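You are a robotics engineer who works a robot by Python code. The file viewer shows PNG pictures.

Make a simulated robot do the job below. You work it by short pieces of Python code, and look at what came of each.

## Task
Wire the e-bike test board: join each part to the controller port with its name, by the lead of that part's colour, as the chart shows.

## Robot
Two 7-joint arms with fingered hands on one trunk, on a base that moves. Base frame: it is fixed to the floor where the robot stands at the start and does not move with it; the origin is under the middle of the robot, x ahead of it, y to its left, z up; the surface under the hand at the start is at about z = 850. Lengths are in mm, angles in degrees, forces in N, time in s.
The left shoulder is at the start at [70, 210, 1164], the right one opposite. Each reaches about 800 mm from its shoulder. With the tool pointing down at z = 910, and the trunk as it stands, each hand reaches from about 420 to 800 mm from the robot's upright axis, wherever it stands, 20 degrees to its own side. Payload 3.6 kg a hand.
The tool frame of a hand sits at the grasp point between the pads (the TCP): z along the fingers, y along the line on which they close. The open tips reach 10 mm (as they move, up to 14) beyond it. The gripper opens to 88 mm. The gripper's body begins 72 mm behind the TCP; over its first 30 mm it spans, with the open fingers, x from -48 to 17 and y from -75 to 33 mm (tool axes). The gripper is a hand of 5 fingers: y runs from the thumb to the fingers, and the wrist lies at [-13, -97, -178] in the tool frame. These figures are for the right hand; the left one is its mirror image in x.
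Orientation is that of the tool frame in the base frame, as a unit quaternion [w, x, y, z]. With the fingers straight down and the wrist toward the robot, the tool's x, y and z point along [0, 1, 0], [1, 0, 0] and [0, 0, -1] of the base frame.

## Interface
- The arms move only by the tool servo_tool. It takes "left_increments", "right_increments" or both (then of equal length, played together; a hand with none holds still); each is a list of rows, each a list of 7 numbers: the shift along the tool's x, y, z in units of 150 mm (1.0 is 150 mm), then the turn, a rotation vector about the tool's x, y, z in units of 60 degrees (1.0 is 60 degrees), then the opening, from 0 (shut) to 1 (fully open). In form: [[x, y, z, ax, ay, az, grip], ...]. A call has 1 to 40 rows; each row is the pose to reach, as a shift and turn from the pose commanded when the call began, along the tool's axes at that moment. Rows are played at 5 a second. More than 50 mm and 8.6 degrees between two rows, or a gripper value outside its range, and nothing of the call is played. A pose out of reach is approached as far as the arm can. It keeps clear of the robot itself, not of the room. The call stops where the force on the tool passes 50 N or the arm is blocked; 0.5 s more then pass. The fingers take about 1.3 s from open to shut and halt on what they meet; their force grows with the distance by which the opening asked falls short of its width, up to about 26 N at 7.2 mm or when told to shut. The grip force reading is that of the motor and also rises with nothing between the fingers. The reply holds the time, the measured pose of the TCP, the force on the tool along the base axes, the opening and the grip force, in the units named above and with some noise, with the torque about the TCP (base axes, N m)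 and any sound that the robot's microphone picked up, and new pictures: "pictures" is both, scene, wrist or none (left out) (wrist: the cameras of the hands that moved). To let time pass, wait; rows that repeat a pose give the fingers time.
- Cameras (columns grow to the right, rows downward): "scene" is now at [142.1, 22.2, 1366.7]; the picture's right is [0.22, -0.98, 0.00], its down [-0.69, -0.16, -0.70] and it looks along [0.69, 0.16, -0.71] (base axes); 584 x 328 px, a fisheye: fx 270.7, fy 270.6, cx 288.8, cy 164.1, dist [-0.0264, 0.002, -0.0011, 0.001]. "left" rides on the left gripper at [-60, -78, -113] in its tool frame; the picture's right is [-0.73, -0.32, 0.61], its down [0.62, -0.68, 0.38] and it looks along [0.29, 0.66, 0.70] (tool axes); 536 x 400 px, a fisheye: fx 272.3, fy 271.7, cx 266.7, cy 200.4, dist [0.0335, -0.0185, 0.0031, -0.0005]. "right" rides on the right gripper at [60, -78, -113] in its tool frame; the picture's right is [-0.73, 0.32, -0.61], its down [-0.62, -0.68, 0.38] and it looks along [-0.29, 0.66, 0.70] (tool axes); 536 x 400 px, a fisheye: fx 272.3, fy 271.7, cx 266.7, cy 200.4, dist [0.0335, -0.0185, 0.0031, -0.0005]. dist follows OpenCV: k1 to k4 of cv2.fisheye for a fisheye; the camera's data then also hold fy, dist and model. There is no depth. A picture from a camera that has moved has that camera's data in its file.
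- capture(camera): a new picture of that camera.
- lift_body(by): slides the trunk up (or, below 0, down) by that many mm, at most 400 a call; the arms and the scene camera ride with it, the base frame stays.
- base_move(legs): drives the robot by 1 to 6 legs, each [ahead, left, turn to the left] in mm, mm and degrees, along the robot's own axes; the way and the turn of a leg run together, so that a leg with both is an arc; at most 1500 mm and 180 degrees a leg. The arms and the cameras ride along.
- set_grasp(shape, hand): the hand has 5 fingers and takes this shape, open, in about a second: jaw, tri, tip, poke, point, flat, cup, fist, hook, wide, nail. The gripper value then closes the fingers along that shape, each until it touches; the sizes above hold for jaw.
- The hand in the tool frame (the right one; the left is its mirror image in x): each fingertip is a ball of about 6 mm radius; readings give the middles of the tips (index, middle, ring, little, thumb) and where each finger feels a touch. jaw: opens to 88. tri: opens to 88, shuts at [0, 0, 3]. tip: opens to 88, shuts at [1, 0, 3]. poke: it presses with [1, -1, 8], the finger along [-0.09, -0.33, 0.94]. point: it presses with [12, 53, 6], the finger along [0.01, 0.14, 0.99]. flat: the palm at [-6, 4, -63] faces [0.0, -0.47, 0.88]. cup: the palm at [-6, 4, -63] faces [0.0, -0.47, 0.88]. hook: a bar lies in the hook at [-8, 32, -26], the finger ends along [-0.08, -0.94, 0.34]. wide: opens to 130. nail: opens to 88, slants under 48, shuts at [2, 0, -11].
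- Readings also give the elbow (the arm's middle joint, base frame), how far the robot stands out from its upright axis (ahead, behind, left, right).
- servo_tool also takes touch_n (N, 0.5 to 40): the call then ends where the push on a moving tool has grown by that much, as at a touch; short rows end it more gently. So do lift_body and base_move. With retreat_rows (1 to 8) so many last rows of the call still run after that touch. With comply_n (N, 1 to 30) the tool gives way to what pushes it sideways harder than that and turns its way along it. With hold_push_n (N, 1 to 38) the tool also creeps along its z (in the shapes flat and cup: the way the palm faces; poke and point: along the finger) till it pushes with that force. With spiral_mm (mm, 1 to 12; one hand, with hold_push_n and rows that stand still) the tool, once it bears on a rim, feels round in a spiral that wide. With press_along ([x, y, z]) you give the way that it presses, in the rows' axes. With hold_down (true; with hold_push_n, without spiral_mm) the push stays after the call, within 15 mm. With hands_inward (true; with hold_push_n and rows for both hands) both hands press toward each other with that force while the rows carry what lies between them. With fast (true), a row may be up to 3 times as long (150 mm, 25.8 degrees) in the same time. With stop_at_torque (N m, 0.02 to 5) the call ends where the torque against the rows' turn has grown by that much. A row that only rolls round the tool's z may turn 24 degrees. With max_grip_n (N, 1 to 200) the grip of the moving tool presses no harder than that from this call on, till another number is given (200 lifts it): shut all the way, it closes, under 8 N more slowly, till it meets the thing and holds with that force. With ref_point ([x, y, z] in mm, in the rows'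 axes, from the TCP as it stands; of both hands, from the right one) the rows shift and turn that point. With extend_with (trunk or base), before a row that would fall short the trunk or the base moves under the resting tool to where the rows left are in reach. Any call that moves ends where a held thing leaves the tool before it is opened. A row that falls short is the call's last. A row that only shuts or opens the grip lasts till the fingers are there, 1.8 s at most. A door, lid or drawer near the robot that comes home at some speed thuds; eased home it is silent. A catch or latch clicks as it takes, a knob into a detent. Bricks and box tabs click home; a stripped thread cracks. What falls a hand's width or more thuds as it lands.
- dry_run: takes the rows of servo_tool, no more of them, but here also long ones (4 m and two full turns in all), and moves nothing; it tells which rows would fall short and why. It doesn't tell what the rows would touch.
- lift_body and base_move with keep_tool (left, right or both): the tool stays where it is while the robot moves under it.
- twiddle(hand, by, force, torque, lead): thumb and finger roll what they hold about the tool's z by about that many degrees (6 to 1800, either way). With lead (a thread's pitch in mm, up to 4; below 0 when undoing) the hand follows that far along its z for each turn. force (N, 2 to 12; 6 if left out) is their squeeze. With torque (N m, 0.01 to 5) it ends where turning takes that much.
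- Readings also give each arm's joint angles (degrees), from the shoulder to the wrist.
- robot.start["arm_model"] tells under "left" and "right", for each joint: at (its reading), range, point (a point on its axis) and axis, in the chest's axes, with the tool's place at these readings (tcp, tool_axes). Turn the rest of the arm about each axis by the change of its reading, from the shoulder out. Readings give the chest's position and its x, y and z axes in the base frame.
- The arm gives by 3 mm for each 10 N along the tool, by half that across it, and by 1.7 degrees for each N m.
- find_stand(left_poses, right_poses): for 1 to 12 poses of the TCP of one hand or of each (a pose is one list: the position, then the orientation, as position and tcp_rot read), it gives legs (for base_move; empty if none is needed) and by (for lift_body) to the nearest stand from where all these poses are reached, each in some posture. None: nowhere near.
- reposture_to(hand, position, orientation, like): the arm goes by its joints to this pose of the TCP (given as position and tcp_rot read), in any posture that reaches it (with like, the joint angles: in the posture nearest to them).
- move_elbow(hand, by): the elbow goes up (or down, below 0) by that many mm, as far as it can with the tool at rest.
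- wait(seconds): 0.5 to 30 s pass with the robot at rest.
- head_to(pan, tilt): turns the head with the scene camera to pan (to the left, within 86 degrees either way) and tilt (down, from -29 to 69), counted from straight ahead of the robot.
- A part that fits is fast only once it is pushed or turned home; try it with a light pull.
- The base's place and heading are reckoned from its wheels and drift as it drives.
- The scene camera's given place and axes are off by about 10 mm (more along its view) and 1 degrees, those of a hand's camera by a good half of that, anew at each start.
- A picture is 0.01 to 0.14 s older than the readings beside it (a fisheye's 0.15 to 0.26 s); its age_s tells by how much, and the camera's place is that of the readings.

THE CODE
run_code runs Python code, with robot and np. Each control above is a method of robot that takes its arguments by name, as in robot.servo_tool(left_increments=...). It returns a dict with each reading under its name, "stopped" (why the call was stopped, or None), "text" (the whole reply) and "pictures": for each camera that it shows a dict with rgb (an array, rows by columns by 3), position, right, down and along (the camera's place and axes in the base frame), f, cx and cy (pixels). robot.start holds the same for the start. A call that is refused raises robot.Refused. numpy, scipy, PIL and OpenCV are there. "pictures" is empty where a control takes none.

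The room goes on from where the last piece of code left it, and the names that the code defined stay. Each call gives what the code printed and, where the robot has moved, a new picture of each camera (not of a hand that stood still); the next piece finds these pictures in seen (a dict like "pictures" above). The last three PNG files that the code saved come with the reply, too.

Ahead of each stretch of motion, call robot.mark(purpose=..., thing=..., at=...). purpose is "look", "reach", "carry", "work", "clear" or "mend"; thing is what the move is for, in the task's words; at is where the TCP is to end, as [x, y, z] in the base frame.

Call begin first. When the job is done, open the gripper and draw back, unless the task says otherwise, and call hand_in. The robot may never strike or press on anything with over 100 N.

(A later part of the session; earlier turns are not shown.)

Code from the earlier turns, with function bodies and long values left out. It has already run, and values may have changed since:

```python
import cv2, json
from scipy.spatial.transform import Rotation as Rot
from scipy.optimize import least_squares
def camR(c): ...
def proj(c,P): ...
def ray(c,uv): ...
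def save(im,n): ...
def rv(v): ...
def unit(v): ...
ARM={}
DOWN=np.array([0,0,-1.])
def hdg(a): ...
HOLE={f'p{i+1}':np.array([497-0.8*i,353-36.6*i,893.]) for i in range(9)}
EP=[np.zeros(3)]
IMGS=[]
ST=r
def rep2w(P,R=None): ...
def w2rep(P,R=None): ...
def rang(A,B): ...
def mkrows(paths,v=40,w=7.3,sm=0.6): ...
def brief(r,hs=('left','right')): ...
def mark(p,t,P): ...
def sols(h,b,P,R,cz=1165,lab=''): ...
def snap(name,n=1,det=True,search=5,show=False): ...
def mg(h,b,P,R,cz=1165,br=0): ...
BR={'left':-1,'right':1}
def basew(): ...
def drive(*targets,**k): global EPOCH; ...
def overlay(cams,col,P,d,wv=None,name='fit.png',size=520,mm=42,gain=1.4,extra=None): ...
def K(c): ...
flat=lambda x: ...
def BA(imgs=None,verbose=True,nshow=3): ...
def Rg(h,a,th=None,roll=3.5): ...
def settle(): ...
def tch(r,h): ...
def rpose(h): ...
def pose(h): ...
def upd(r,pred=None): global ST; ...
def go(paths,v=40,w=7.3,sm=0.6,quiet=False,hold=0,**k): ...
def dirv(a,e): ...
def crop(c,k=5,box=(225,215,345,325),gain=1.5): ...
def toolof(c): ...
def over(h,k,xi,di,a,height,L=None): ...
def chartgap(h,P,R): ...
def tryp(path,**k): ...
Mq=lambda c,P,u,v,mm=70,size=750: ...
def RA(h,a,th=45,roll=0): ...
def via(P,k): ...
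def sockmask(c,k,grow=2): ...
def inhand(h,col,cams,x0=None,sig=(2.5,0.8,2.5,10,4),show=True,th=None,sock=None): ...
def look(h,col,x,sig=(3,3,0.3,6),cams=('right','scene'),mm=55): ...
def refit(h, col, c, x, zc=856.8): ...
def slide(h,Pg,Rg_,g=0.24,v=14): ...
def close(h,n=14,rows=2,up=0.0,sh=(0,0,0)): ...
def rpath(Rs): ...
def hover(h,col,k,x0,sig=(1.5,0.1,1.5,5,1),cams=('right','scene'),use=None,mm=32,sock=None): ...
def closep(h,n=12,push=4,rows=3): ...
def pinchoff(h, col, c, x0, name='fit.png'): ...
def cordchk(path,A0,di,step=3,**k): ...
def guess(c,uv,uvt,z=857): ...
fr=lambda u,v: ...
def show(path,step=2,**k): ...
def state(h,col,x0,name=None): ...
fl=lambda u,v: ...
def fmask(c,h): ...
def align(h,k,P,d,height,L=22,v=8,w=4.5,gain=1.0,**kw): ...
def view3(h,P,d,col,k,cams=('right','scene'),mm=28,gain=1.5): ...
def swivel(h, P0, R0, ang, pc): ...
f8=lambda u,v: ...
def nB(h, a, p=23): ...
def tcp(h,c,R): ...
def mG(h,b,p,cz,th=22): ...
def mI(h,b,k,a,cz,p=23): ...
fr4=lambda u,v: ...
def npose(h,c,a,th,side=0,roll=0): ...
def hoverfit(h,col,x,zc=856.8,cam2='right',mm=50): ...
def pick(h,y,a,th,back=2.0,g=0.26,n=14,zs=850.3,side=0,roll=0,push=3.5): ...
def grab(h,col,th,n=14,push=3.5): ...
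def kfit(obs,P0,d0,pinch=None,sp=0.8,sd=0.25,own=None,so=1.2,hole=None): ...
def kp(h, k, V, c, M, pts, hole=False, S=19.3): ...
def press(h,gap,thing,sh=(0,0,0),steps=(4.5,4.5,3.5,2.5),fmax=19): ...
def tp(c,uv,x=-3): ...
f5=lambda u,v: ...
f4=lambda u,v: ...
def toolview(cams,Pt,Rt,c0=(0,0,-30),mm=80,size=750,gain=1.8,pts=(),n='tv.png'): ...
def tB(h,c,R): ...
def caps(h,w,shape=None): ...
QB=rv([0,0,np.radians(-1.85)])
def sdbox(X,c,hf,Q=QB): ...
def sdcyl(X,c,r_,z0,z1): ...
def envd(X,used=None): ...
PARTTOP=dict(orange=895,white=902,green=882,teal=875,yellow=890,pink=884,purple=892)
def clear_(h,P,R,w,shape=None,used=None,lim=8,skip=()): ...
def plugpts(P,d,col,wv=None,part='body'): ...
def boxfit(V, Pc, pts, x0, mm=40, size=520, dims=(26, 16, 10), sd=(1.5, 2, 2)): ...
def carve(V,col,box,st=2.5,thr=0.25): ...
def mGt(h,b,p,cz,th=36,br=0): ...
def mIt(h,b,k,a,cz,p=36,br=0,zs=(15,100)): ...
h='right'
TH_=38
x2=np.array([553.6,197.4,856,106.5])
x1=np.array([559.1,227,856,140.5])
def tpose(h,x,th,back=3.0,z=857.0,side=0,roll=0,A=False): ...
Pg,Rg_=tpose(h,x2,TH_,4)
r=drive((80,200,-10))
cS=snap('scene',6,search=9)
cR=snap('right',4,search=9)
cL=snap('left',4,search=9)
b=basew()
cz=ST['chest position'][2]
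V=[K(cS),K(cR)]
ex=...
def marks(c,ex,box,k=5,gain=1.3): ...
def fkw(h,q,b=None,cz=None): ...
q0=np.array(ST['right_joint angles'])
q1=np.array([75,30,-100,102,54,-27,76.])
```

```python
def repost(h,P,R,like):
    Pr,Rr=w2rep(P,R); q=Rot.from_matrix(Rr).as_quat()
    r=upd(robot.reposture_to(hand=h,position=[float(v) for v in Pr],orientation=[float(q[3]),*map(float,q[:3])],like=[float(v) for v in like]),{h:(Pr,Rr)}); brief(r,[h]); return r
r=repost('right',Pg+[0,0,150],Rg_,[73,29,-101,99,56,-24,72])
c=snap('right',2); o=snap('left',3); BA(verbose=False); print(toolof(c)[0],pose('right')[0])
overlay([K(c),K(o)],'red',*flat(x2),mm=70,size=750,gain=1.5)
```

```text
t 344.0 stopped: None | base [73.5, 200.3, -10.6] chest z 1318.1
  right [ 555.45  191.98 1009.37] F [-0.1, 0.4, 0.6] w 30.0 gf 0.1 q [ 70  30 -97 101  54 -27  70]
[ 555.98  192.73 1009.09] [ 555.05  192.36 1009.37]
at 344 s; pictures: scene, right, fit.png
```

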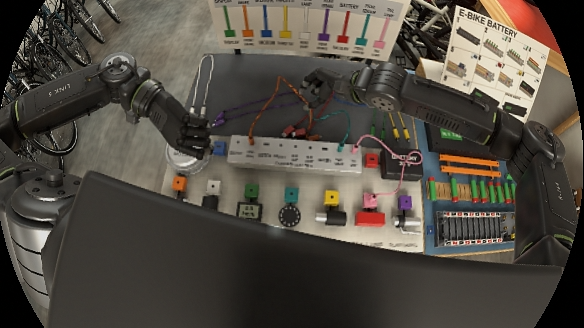

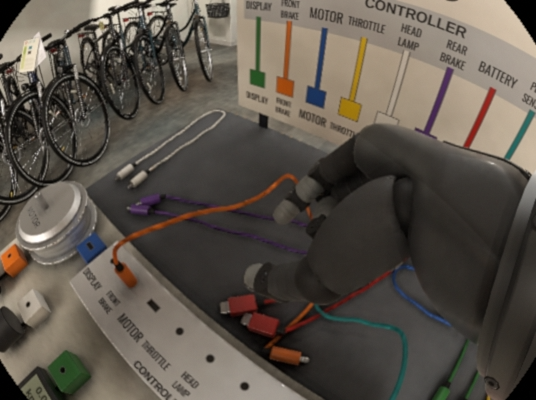

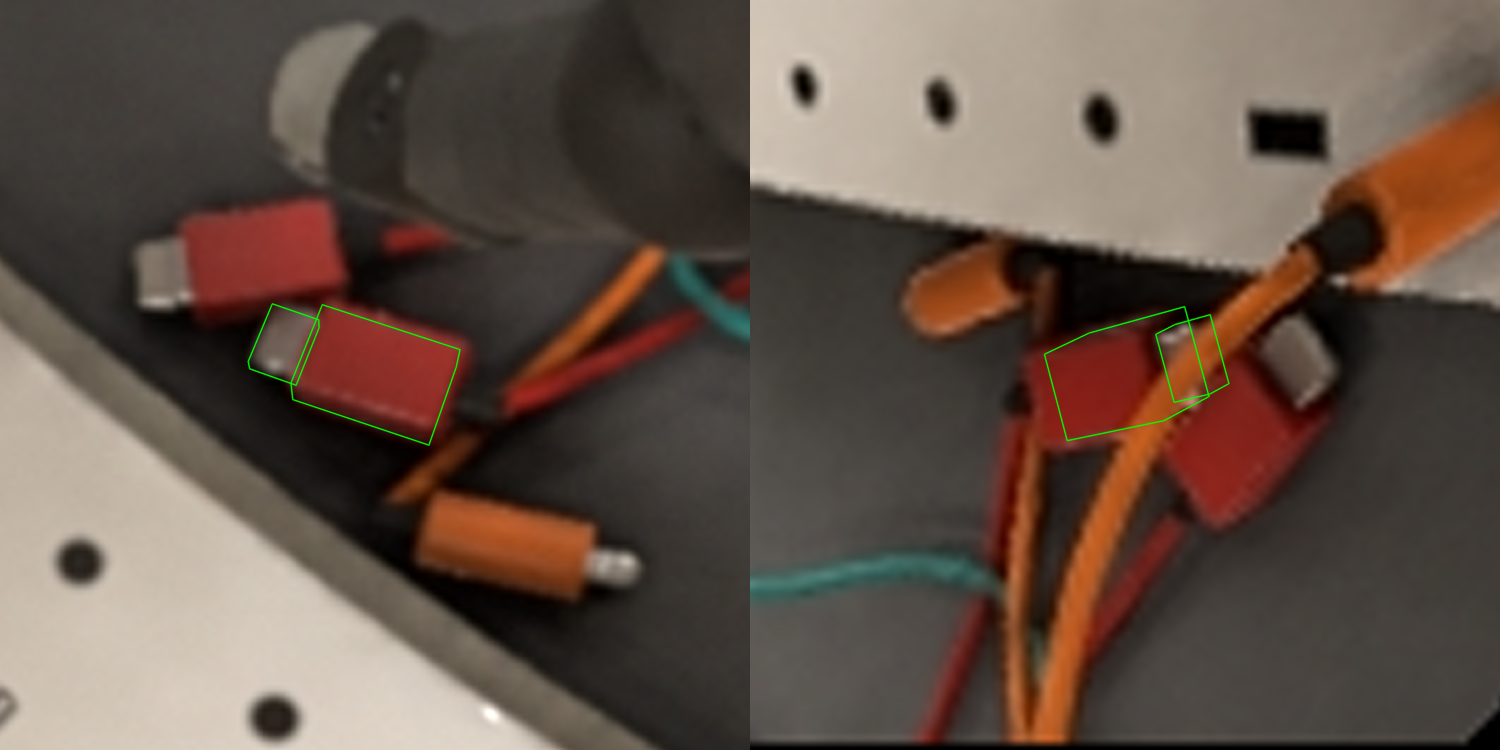

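```python
V=[K(c),K(o)]
def boxfit2(V,M,pts,x0,dims=(26,16,10.6)):
    def fr(y):
        d=dirv(y[3],y[4]); l=unit(np.cross([0,0,1.],d)); u=np.cross(d,l); Q=rv(d*np.radians(y[5])); return d,Q@l,Q@u
    def res(y):
        o=[y[6:].ravel()/0.6]; d,l,up=fr(y)
        for i,s,u,v in pts:
            X=y[:3]+s[0]*d*dims[0]/2+s[1]*l*dims[1]/2+s[2]*up*dims[2]/2+y[6+3*i:9+3*i]
            r=ray(V[i],M(i,u,v))[0]; w=X-V[i]['position']; o.append((w-(w@r)*r)/0.5)
        return np.concatenate(o)
    s=least_squares(res,np.r_[x0[:4],0,0,np.zeros(3*len(V))]); print(np.round(s.x,1),np.round(np.abs(s.fun).max(),1)); return s.x
M=lambda i,u,v:Mq(V[i],x2[:3],u-750*i,v,70,750)
y2=boxfit2(V,M,[(0,(1,-1,1),323,300),(0,(-1,-1,1),472,343),(0,(-1,1,1),443,425),(0,(1,1,1),297,385),(1,(-1,1,1),1025,352),(1,(-1,-1,1),1045,452),(1,(1,1,1),1143,322)],x2)
y1=boxfit2(V,M,[(0,(1,-1,1),183,217),(0,(-1,-1,1),330,200),(0,(-1,1,1),345,285),(0,(1,1,1),196,308),(1,(-1,-1,1),1222,527),(1,(-1,1,1),1163,455),(1,(1,-1,1),1305,435)],x1)
x2=np.array([y2[0],y2[1],y2[2],y2[3]])
Pg,Rg_=tpose(h,x2,TH_,4,z=857.6)
ex=[Pg+Rg_@[0,s*(11.5+6.3)-0.5,3.3] for s in (1,-1)]
overlay(V,'red',x2[:3],dirv(y2[3],y2[4]),mm=40,size=750,extra=ex+[e+6.2*hdg(a) for e in ex for a in range(0,360,30)])
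print(clear_(h,Pg,Rg_,23))
```

```text
[554.5 195.9 858.3 106.6  -8.7  -8.1   0.5  -0.2   0.3  -0.5   0.2  -0.3] 2.1
[559.9 227.1 855.6 135.   -3.   -0.1  -0.2  -0.4   0.2   0.2   0.4  -0.2] 2.8
[(0.6, 'mat', 'idx1'), (6.8, 'board', 'th2'), (7.9, 'ctrl', 'th3')]
at 344 s; pictures: fit.png
```

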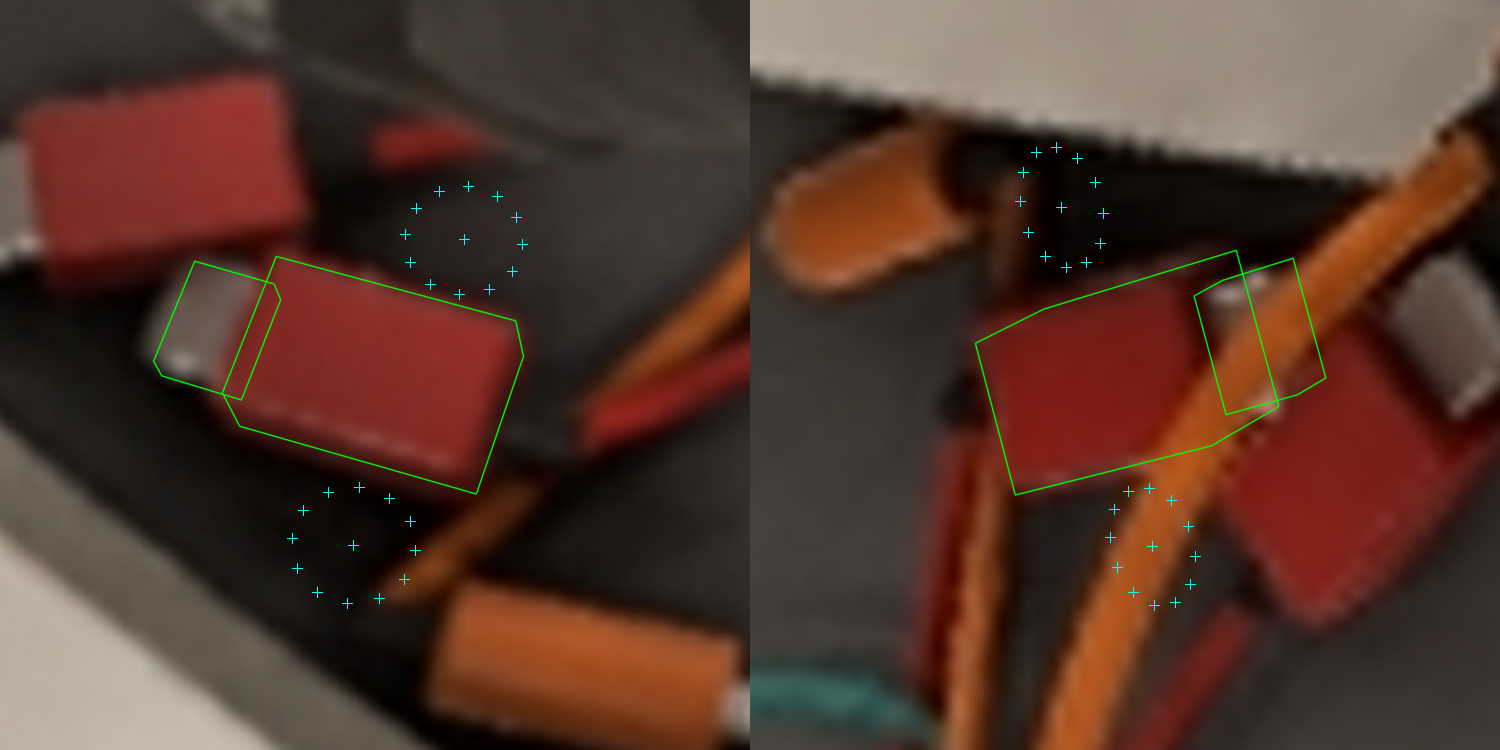

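```python
TH_=36; x2=np.array([554.3,196.4,857.8,106.6])
Pg,Rg_=tpose(h,x2,TH_,2.5,z=857.6); mark('reach','red lead, first plug',Pg)
r=go({h:[(Pg+[0,0,60],Rg_,0.28),(Pg+[0,0,16],Rg_,0.27)]},v=22,touch_n=None) if False else go({h:[(Pg+[0,0,60],Rg_,0.28),(Pg+[0,0,16],Rg_,0.27)]},v=22)
settle(); c=snap(h,2); o=snap('left',3); BA(verbose=False); Pt,Rt=toolof(c); print('tool',Pt,'cmd',pose(h)[0],len(c['obs']))
V=[K(c),K(o)]; tips=[Pt+Rt@np.array(ST[h+'_fingertips'][i])-[0,0,16] for i in (0,4)]
overlay(V,'red',x2[:3],dirv(106.6,-8),mm=45,size=750,extra=tips+[e+6.2*hdg(a) for e in tips for a in range(0,360,30)])
```

```text
t 346.2 stopped: None | base [73.5, 200.3, -10.6] chest z 1316.7
  >> right joints allow a turn about the tool's z of [120.0, -70.0]
  right [556.14 192.52 875.63] F [-0.6, -0.3, 0.8] w 23.7 gf 0.0 q [  58   22 -103   80   50  -14   65]
tool [556.12 192.73 875.28] cmd [556.09 192.59 875.32] 3
at 347 s; pictures: scene, right, fit.png
```

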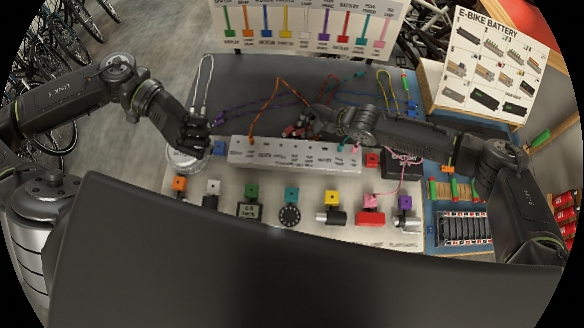

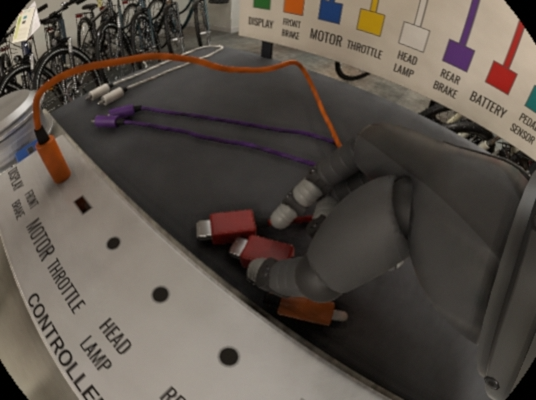

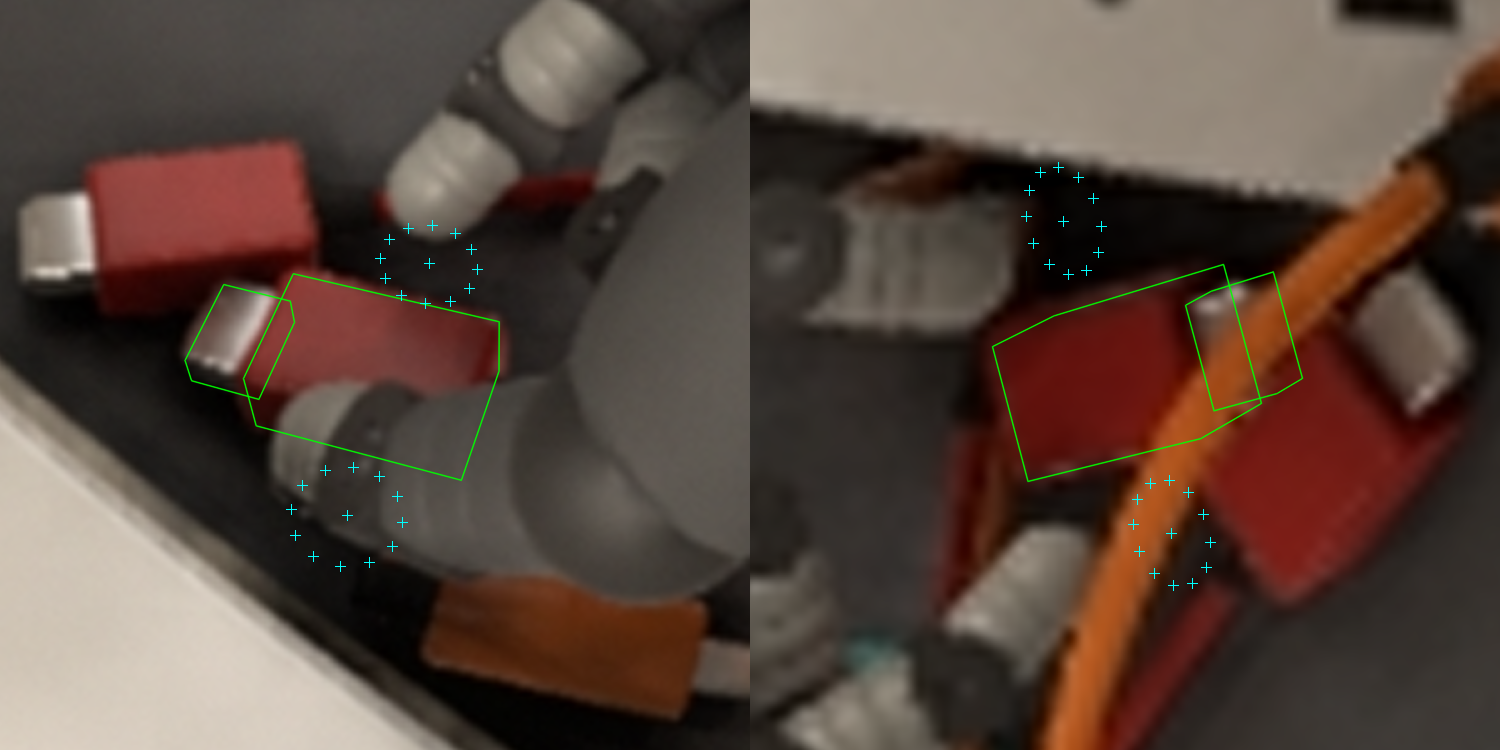

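```python
r=go({h:[(Pg+[0,0,5],Rg_,0.27),(Pg-[0,0,0.3],Rg_,0.27)]},v=5,sm=0.3,touch_n=3,quiet=True); print(r['stopped'],pose(h)[0],Pg,r[h+'_force'],r.get(h+'_touch'))
r=close(h,n=18,rows=2); r=settle(); tch(r,h)
c=snap(h,2,det=False); o=snap('left',3); Pt,Rt=toolof(c)
xi,di,B,e=inhand(h,'red',[c],x0=[2,-0.5,4.5,44,0],sig=(2,0.02,2,5,3),show=False); print(xi,e)
overlay([K(c),K(o)],'red',*B,mm=35,size=600)
```

```text
None [555.88 192.29 860.44] [556.   192.46 860.03] [-0.5, -0.4, 1.5] None
   w 12.7 gf 18.5 tips [-0.2, 11.3, 3.5] [0.0, -13.6, 1.2] touch [[1.4, 8.2, 2.6], None, None, None, [0.1, -10.0, 1.7]]
   F [-0.6, 0.4, 0.6] None
   w 12.7 gf 17.9 tips [-0.2, 11.3, 3.5] [0.0, -13.6, 1.2] touch [[1.2, 7.7, 2.7], None, None, None, [-0.3, -10.4, 2.3]]
[ 2.83 -0.5   4.04 43.13  0.64] 0.39375292741835843
at 350 s; pictures: scene, right, fit.png
```

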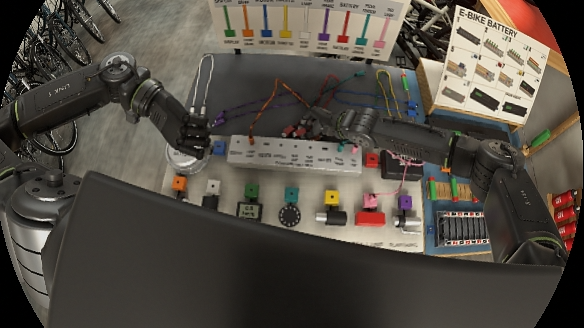

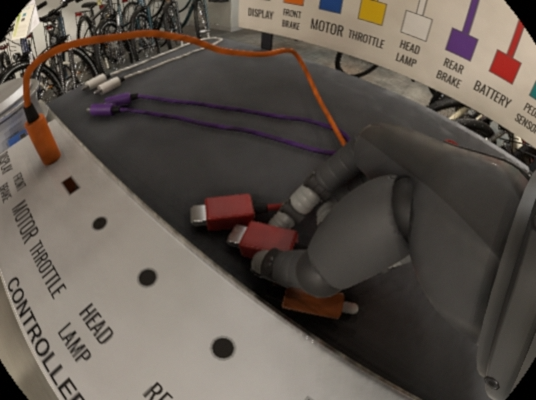

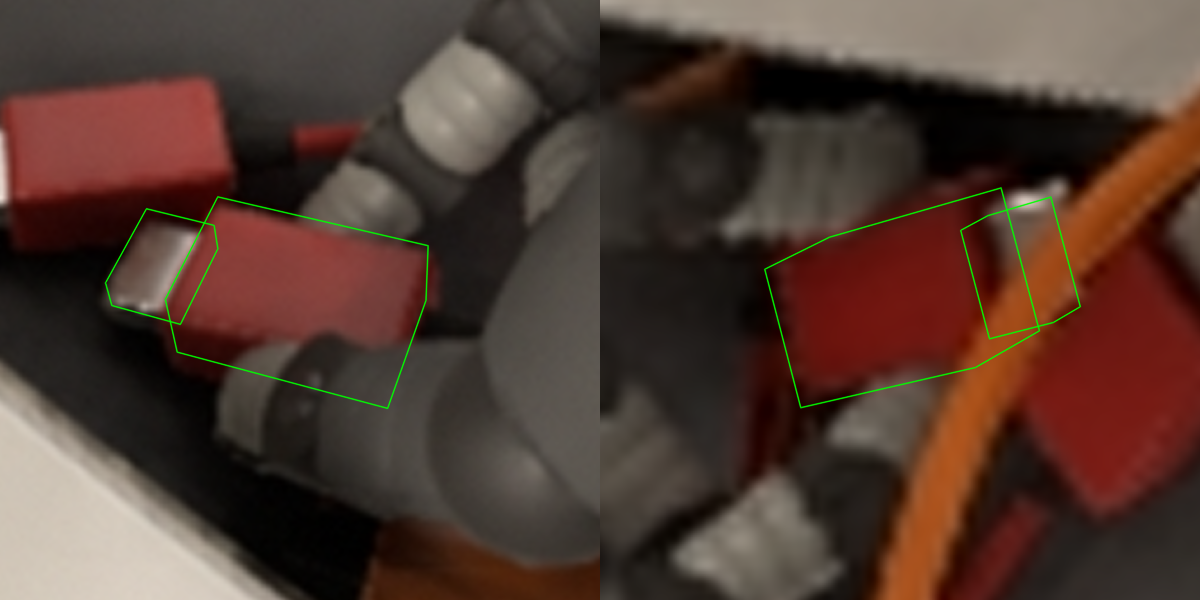

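```python
def carrypath(h,Pe,Re,via,Rs=None,lift=45,g=0,k0=0.0,k1=1.0):
    # lift straight, then through via points to Pe; the turn is spread over the way from share k0 to k1
    P0,R0=pose(h); pts=[P0+[0,0,lift]]+[np.array(v,float) for v in via]+[Pe]; F,ang=rpath([R0]+(Rs or [])+[Re])
    L=np.r_[0,np.cumsum([np.linalg.norm(a-b) for a,b in zip(pts,pts[1:])])]; out=[(pts[0],R0,g)]
    for s in np.unique(np.r_[L[1:]/L[-1],np.linspace(0,1,9)[1:]]):
        P=np.array([np.interp(s*L[-1],L,[p[j] for p in pts]) for j in range(3)]); out.append((P,F(float(np.clip((s-k0)/(k1-k0),0,1))),g))
    return out,ang
def chk(path,w=16,lim=12,step=1,**k):
    rows,ab=mkrows(path,**k); b=basew(); cz=ST['chest position'][2]
    for h in ab:
        L=ab[h]; L=L[step//2:-1:step]+L[-1:]
        for P,R in L: print(np.round(P).astype(int),'m',round(mg(h,b,P,R,cz,BR[h])),'chart',round(chartgap(h,P,R)),clear_(h,P,R,w,lim=lim)[:3])
    return tryp(path,**k)
Pe,Re=over(h,'red',xi,di,-1.9,22); print(Pe,rang(Rg_,Re))
path,ang=carrypath(h,Pe,Re,[(535,150,985),(500,80,1005),(478,20,990)],lift=55,k1=0.85)
chk({h:path},v=28,w=6,step=2)
```

```text
[475.12  11.82 934.11] 105.69391988983257
Traceback (most recent call last):
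  File "code189", line 12, in chk
    for P,R in L: print(np.round(P).astype(int),'m',round(mg(h,b,P,R,cz,BR[h])),'chart',round(chartgap(h,P,R)),clear_(h,P,R,w,lim=lim)[:3])
                                                          ~~^^^^^^^^^^^^^^^^^^
  File "code17", line 5, in mg
    Pc,Rc=tochest(b,P,R,cz); o=ikall(h,Pc,Rc,n=48)
                               ~~~~~^^^^^^^^^^^^^^
  File "code5", line 31, in ikall
    for s in dec3(*A['a'][:3],Rs):
             ~~~~^^^^^^^^^^^^^^^^
  File "code5", line 14, in dec3
    R2=rvs(a2,t2); t1=ang(a1,R2@a3,w); R3=np.transpose(rvs(a1,t1)@R2,(0,2,1))@R
                      ~~~^^^^^^^^^^^^
TypeError: 'numpy.float64' object is not callable
at 350 s; pictures: none, as the robot has not moved
```

```python
import linecache, types
src=''.join(linecache.getlines('code5')); i=src.find('def ang'); i=i if i>=0 else src.find('ang=lambda')
exec(src[i:src.find('def dec3')])
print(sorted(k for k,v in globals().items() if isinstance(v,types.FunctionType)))
chk({h:path},v=28,w=6,step=2)
```

```text
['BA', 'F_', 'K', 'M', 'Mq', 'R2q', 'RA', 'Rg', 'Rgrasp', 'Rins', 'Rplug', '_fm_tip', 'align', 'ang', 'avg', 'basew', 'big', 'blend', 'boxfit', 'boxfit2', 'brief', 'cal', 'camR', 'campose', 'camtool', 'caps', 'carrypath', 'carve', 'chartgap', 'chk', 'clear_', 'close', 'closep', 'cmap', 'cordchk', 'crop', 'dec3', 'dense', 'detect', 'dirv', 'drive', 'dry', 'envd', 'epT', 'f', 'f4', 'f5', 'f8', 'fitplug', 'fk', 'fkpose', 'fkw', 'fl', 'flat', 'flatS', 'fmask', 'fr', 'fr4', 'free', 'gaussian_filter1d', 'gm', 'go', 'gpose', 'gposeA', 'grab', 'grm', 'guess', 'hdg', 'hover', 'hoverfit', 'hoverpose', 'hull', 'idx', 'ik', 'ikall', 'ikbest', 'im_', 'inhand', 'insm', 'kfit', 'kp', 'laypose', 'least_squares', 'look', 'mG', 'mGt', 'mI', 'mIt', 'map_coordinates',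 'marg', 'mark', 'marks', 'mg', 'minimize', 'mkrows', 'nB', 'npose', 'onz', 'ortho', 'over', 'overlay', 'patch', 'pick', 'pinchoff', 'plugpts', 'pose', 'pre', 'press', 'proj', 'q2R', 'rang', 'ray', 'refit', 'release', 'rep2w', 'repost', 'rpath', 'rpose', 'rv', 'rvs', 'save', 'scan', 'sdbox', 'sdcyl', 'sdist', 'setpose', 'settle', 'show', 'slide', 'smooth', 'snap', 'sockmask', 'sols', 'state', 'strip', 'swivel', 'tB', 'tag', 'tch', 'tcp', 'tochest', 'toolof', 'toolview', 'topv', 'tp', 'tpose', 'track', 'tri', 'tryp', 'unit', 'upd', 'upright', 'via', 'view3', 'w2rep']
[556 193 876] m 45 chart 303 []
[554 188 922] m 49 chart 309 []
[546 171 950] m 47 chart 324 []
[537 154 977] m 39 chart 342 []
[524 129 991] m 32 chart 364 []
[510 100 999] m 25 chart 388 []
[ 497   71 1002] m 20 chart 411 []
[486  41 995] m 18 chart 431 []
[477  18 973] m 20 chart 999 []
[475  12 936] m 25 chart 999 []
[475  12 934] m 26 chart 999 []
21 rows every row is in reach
at 350 s; pictures: scene
```

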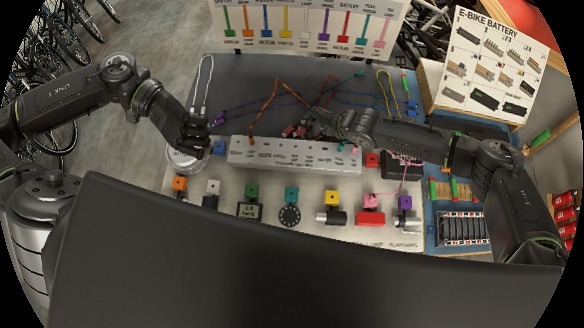

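```python
mark('carry','red plug to the battery socket',Pe-[0,0,30])
r=go({h:path},v=28,w=6); tch(r,h)
Pt,Rt=pose(h); V,c,M=view3(h,Pt+Rt@xi[:3],Rt@di,'red','red',cams=('left','scene'),mm=35)
```

```text
t 355.8 stopped: None | base [73.5, 200.3, -10.6] chest z 1320.0
  >> right_touch [[-0.6, 9.5, 2.9], None, None, None, [0.3, -9.5, 2.8]]
  >> right joints allow a turn about the tool's z of [190.0, -150.0]
  right [475.1   11.74 933.93] F [0.2, 0.7, 0.0] w 11.8 gf 18.3 q [  62   59 -111  119  -20  -17   20]
   w 11.8 gf 18.3 tips [-0.2, 11.3, 3.5] [-0.2, -12.4, 1.5] touch [[-0.6, 9.5, 2.9], None, None, None, [0.3, -9.5, 2.8]]
   w 11.8 gf 18.3 tips [-0.2, 11.3, 3.5] [-0.2, -12.4, 1.5] touch [[-0.3, 9.0, 2.9], None, None, None, [-0.3, -8.8, 1.5]]
holes [2, 9, 13]
at 356 s; pictures: scene, right, fit.png
```

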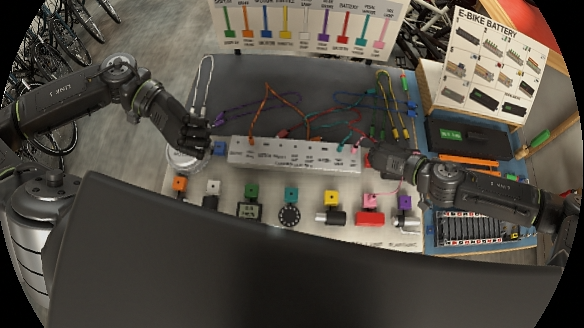

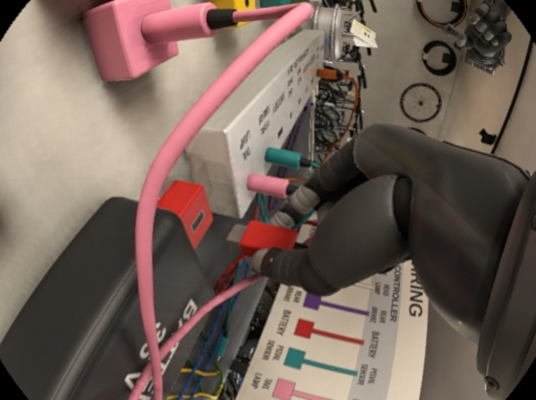

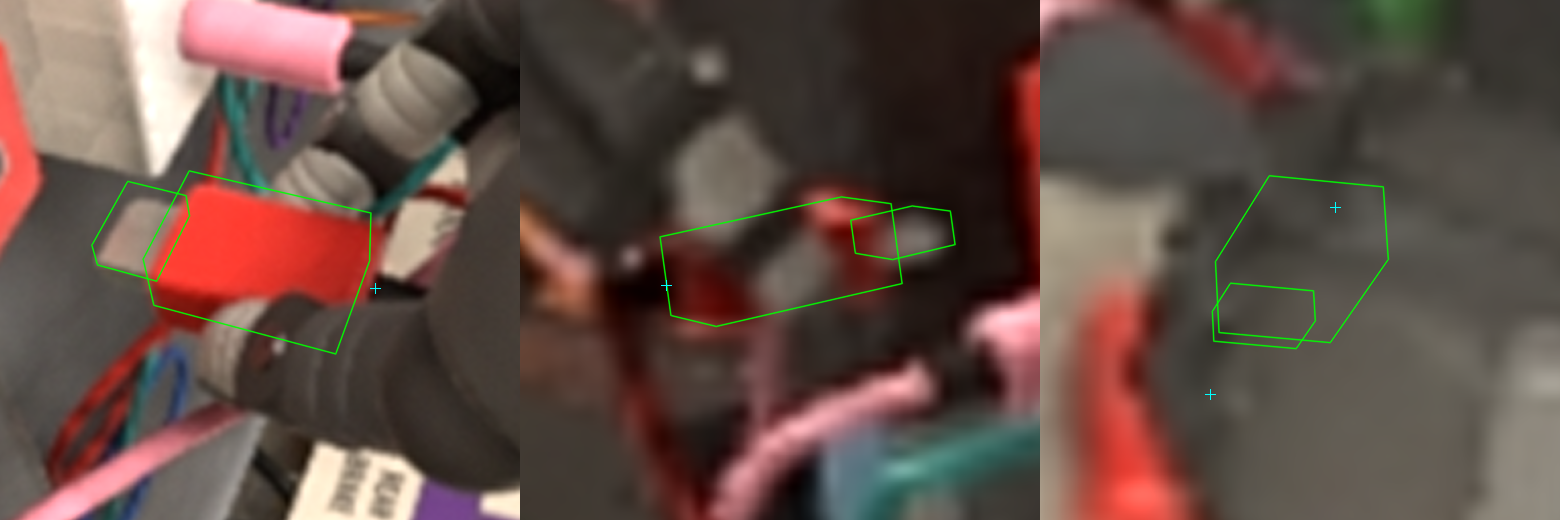

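```python
c=snap(h,4); o=snap('left',6); BA(verbose=False); V=[K(c),K(o)]; Pt,Rt=toolof(c); print(Pt,pose(h)[0],c['obs'].keys() if isinstance(c['obs'],dict) else c['obs'],c.get('jit'))
Pc_=HOLE['red']+[0,0,22]
ex=[HOLE['red']+QB@[i*2.6,j*6.3,-0.6] for i in (-1,1) for j in (-1,1)]
overlay(V,None,Pc_,DOWN,mm=40,size=780,extra=ex,gain=1.3); M=lambda i,u,v:Mq(V[i],Pc_,u-780*i,v,40,780)
```

```text
[475.52  11.09 935.21] [475.03  11.67 933.8 ] dict_keys(['p7', 'red']) [-0.01  0.    0.13 -0.06  0.02  0.05]
at 356 s; pictures: fit.png
```

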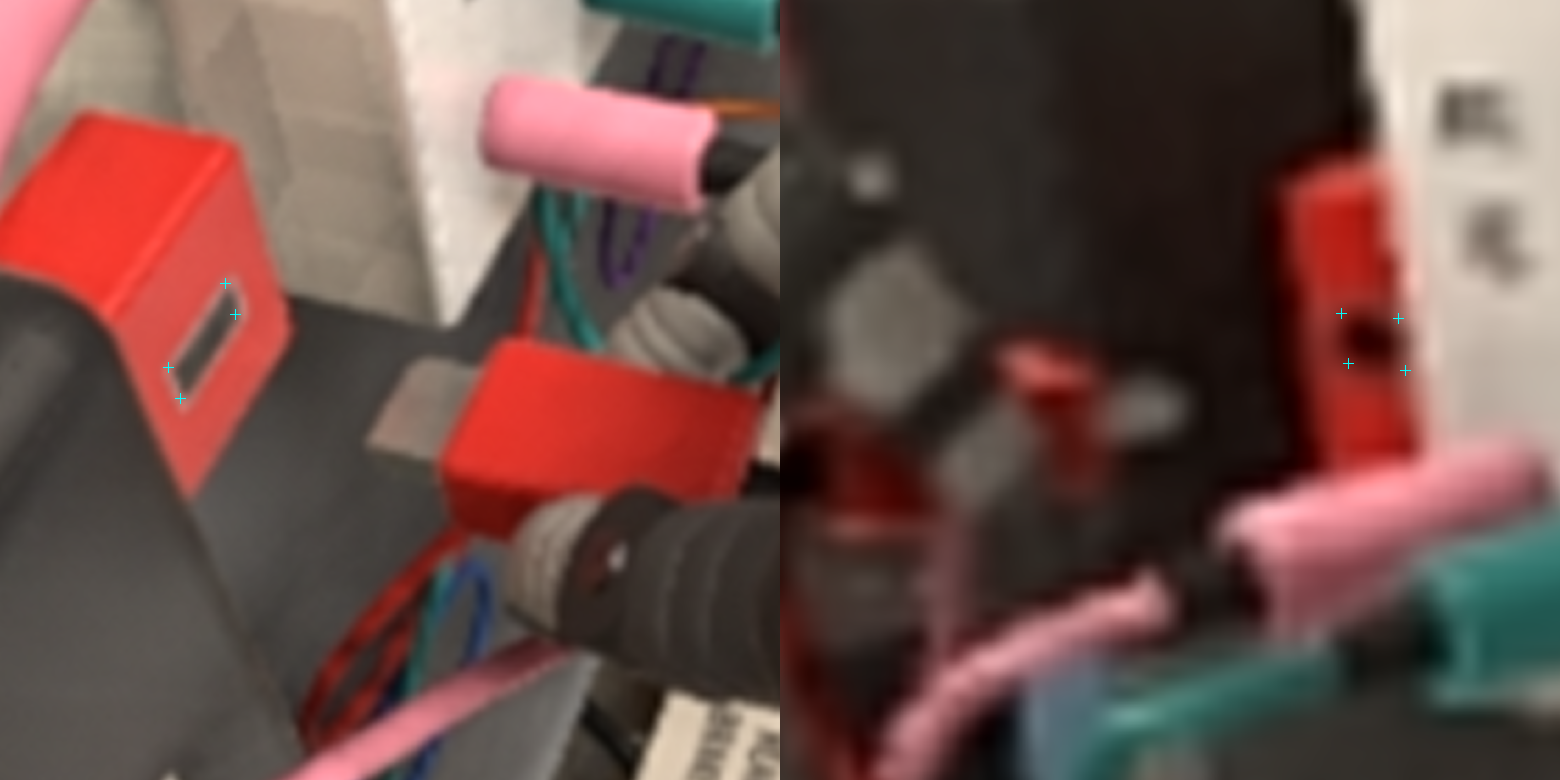

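```python
def heldfit(h,k,V,c,M,pts,B=False,dims=(26,16,10.6)):
    # pts: (tile,(a,l,u) mm in the plug's frame or corner signs,u,v); l: along +y of the tool, u: toward the hand's -z side
    Pt,Rt=toolof(c); T=[t for t in ST[h+'_touch'] if t is not None]; yc=(np.mean([ST[h+'_fingertips'][0][1],ST[h+'_fingertips'][4][1]])+np.mean([T[0][1],T[-1][1]]))/2
    l0=unit(Rt[:,1]-(Rt[:,1]@DOWN)*DOWN); u0=np.cross(DOWN,l0); u0*=-np.sign(u0@Rt[:,2]); A0=np.array([DOWN,l0,u0]).T
    def res(y):
        A_=rv(np.radians(y[3:6]))@A0; dl=y[6:9]; o=[dl/1.0,y[3:6]/15,[((y[:3]-dl-Pt)@Rt[:,1]-yc)/0.4]]
        for i,s,u,v in pts:
            X=y[:3]+A_@np.array(s,float); r=ray(V[i],M(i,u,v))[0]; w=X-V[i]['position']-(dl if i==0 else 0); o.append((w-(w@r)*r)/(0.3 if i==0 else 0.6))
        if not B: o.append([(A_[:,0]@Rt[:,1])/0.06])
        return np.concatenate(o)
    s=least_squares(res,np.r_[Pt+Rt@[0,0,3],np.zeros(6)]); y=s.x; A_=rv(np.radians(y[3:6]))@A0; d=A_[:,0]; dt=Rt.T@d
    yaw=(np.degrees(np.arctan2(A_[1,1],A_[0,1]))-90+1.85+90)%180-90
    print('centre',y[:3]-HOLE[k],'dir',d,'tip',y[:3]+22*d-HOLE[k],'yaw off %.1f'%yaw,'res %.1f'%np.abs(s.fun[7:]).max(),'cam',y[6:9],'pitch %.0f side %.0f'%(np.degrees(np.arctan2(dt[2],abs(dt[0]))),np.degrees(np.arcsin(dt[1]))),'in tool',Rt.T@(y[:3]-y[6:9]-Pt))
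    return y[:3],d,yaw,A_
a_,l_,u_=13,7.7,5.0
P,d,yaw,A_=heldfit(h,'red',V,c,M,[(0,(a_,l_,u_),505,339),(0,(a_,-l_,u_),440,460),(0,(-a_,l_,u_),762,398),(0,(a_,-l_,-u_),458,527),(0,(22,5.5,2),420,358),(0,(22,-5.5,2),365,442),(1,(18,0,0),1152,410)])
overlay(V,'red',P,d,wv=A_[:,1],mm=30,size=600,gain=1.3)
```

```text
centre [ 1.37 -0.05 43.09] dir [ 0.01 -0.01 -1.  ] tip [ 1.52 -0.26 21.09] yaw off -0.0 res 2.7 cam [ 0.09  0.99 -2.25] pitch 44 side 0 in tool [ 2.08 -0.84  4.54]
at 356 s; pictures: fit.png
```

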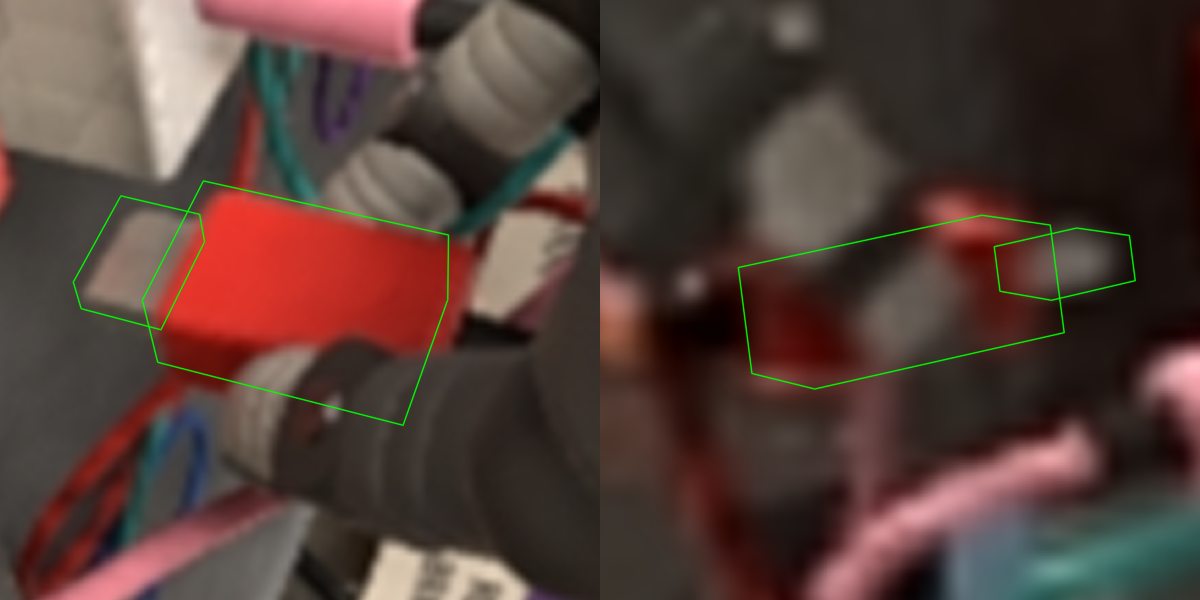

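```python
P=HOLE['red']+[1.4,-0.7,44.5]
mark('carry','red plug to the battery socket',Pe-[0,0,19])
P,d=align(h,'red',P,d,3)
settle(); c=snap(h,4); o=snap('left',6); BA(verbose=False); V=[K(c),K(o)]; Pt,Rt=toolof(c); print(Pt,pose(h)[0],c['obs'].keys()); tch(ST,h)
Pc_=HOLE['red']+[0,0,12]
overlay(V,'red',P,d,wv=Rt[:,1],mm=40,size=780,extra=ex,gain=1.3); Pc_=P.copy(); M=lambda i,u,v:Mq(V[i],Pc_,u-780*i,v,40,780)
```

```text
None F [1.4, 0.3, 0.3] gf 17.7
[471.7   10.53 914.32] [473.31  11.82 914.23] dict_keys([])
   w 11.8 gf 18.3 tips [-0.2, 11.3, 3.5] [-0.2, -12.4, 1.5] touch [[-0.1, 8.8, 2.8], None, None, None, [-0.4, -9.5, 1.6]]
at 358 s; pictures: scene, right, fit.png
```

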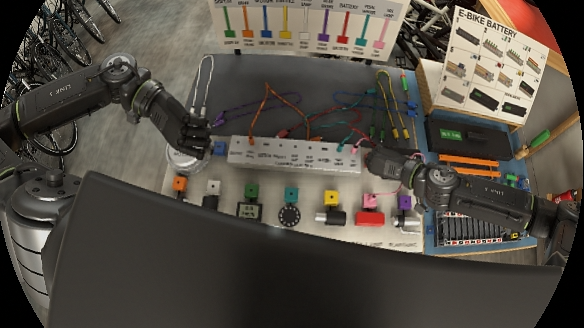

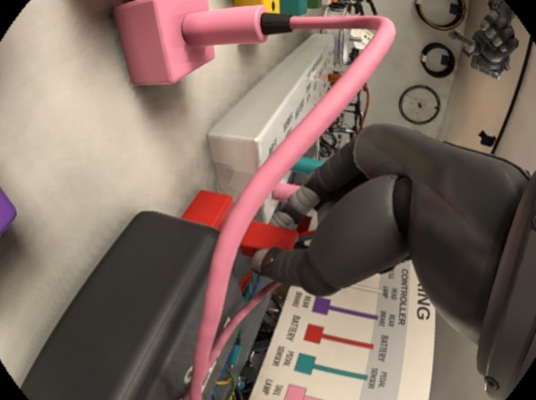

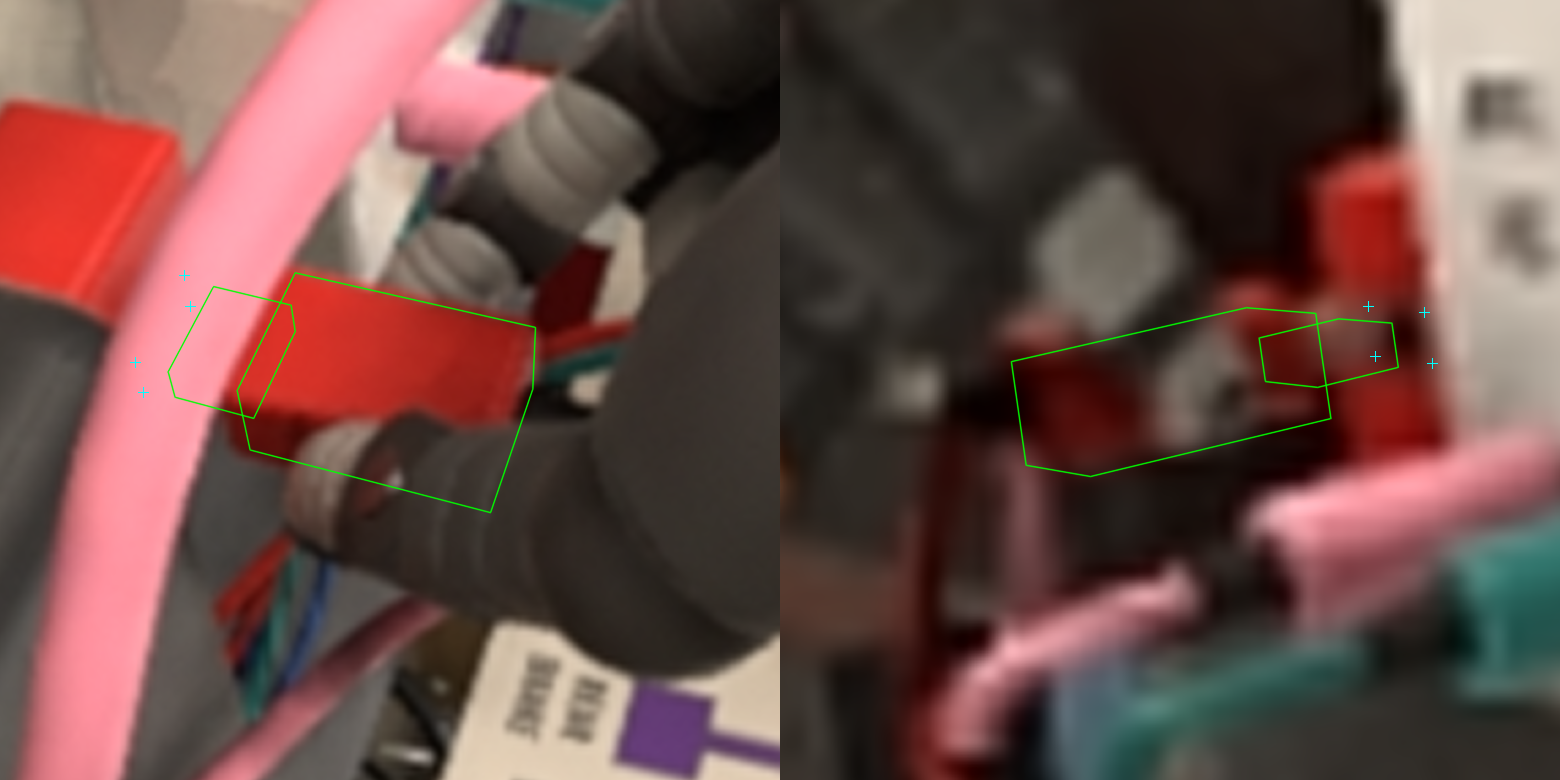

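```python
cprev=[k for k in IMGS if k.get('name')=='right'][-1] if 'name' in IMGS[-1] else None
print(IMGS[-1].keys())
cp=[k for k in IMGS if set(k['obs'])=={'p7','red'}][-1]
print(toolof(cp)[0],toolof(c)[0],[np.round(rep2w(*rpose(h))[0],1)])
pts=[HOLE['red']+QB@[-14.7,14.7,-0.8],HOLE['red']+QB@[-14.7,14.7,-24.5],HOLE['pink']+QB@[14.7,-14.7,-0.8],HOLE['pink']+QB@[14.7,-14.7,-24.5],HOLE['pink']+QB@[-14.7,-14.7,-0.8],np.array([473.5,207,878])+QB@[-37.5,-163,19],HOLE['p9'],HOLE['p8']]
save(np.hstack([marks(K(v),pts,(90,0,330,260),3,1.2) for v in (cp,c)]),'a.png')
```

```text
dict_keys(['position', 'right', 'down', 'along', 'f', 'cx', 'cy', 'fy', 'dist', 'model', 'age_s', 'rgb', 'std', 'reading', 'name', 'ep', 'obs', 'R0', 'jit'])
[475.51  11.08 935.21] [471.7   10.53 914.32] [array([472.9,  11.4, 914.1])]
at 358 s; pictures: a.png
```

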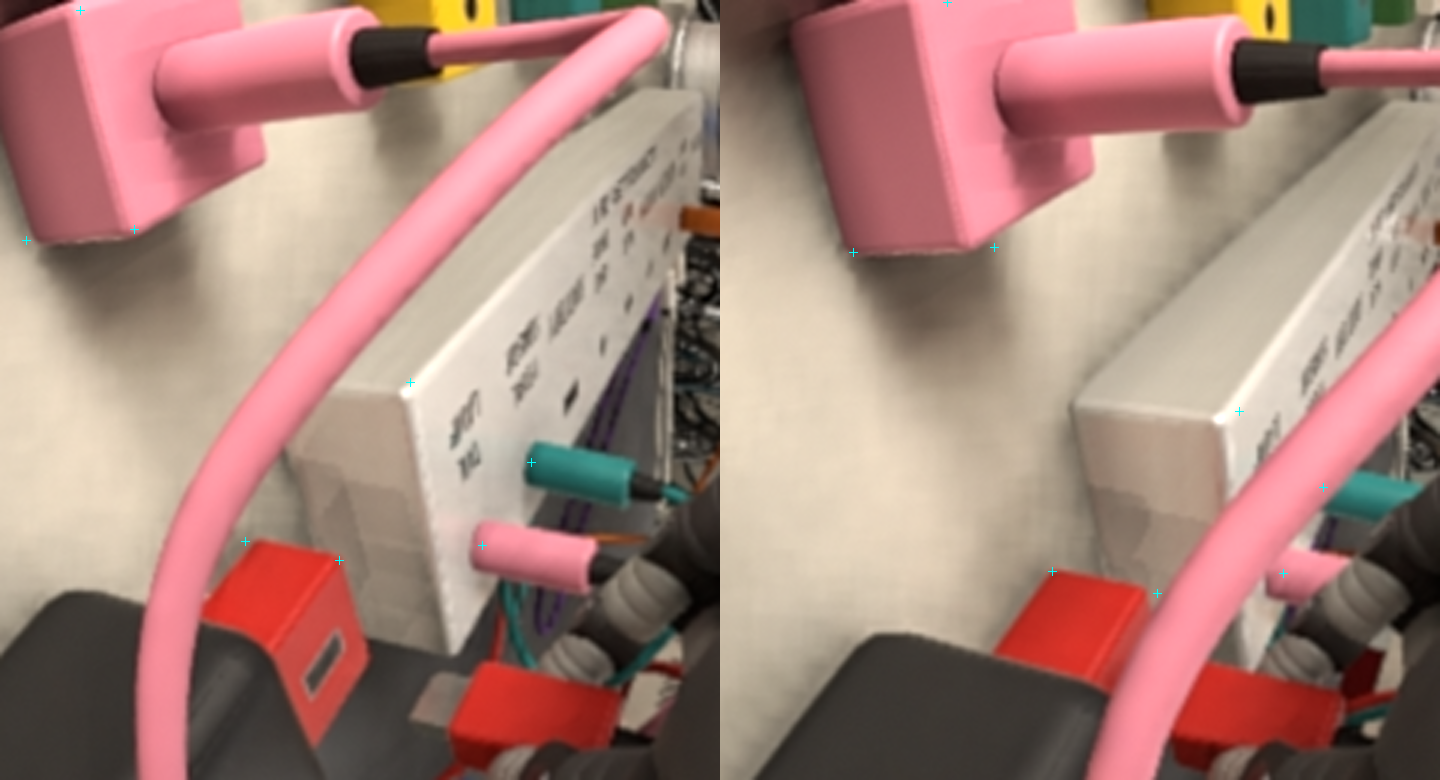

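```python
F3=[(HOLE['pink']+QB@[14.7,-14.7,-0.8],(131,231),(252,249)),(HOLE['pink']+QB@[14.7,-14.7,-24.5],(38,240),(131,251)),(HOLE['pink']+QB@[14.7,14.7,-0.8],(266,160),(375,173)),(np.array([473.5,207,878])+QB@[-37.5,-163,19],(407,392),(501,419)),(HOLE['red']+QB@[-14.7,14.7,-0.8],(336,557),(424,588)),(HOLE['red']+QB@[-14.7,14.7,-24.5],(257,540),(336,571)),(HOLE['p2'],(683,217),(692,230))]
uvz=lambda q:np.array(q)/3-0.5+[90,0]
Kp,Kc=K(cp),K(c); X3=[]
for X,a,b_ in F3:
    r_=ray(Kp,uvz(a))[0]; X3.append(Kp['position']+r_*((X-Kp['position'])@r_))
def moved(Kc,y):
    Q=rv(np.radians(y[3:])); o=dict(Kc); o['position']=Kc['position']+y[:3]
    for k in('right','down','along'): o[k]=Q@np.array(Kc[k])
    return o
s=least_squares(lambda y:np.r_[((proj(moved(Kc,y),np.array(X3))-[uvz(t[2]) for t in F3])/0.5).ravel(),y[:3]/1.5,y[3:]/0.5],np.zeros(6)); print(s.x,np.round(s.fun,1))
K2=moved(Kc,s.x); Tq=camR(K2)@camR(Kp).T
Pp=HOLE['red']+[1.3,-1.0,45.0]; dp=unit([0.007,-0.01,-1]); P=K2['position']+Tq@(Pp-Kp['position']); d=Tq@dp; print(P-HOLE['red'],d,P+22*d-HOLE['red'])
overlay([K2,K(o)],'red',P,d,wv=Rt[:,1],mm=30,size=600,extra=ex,gain=1.3)
```

```text
[ 0.94 -1.2  -1.35  2.06  0.19 -0.05] [ 2.5 -1.8 -0.6  2.1 -1.2  0.9  0.1 -1.1 -0.6  0.  -2.4  0.4  2.8 -0.5  0.6 -0.8 -0.9  4.1  0.4 -0.1]
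[-1.61 -1.61 25.21] [ 0.    0.03 -1.  ] [-1.54 -0.88  3.22]
at 358 s; pictures: fit.png
```

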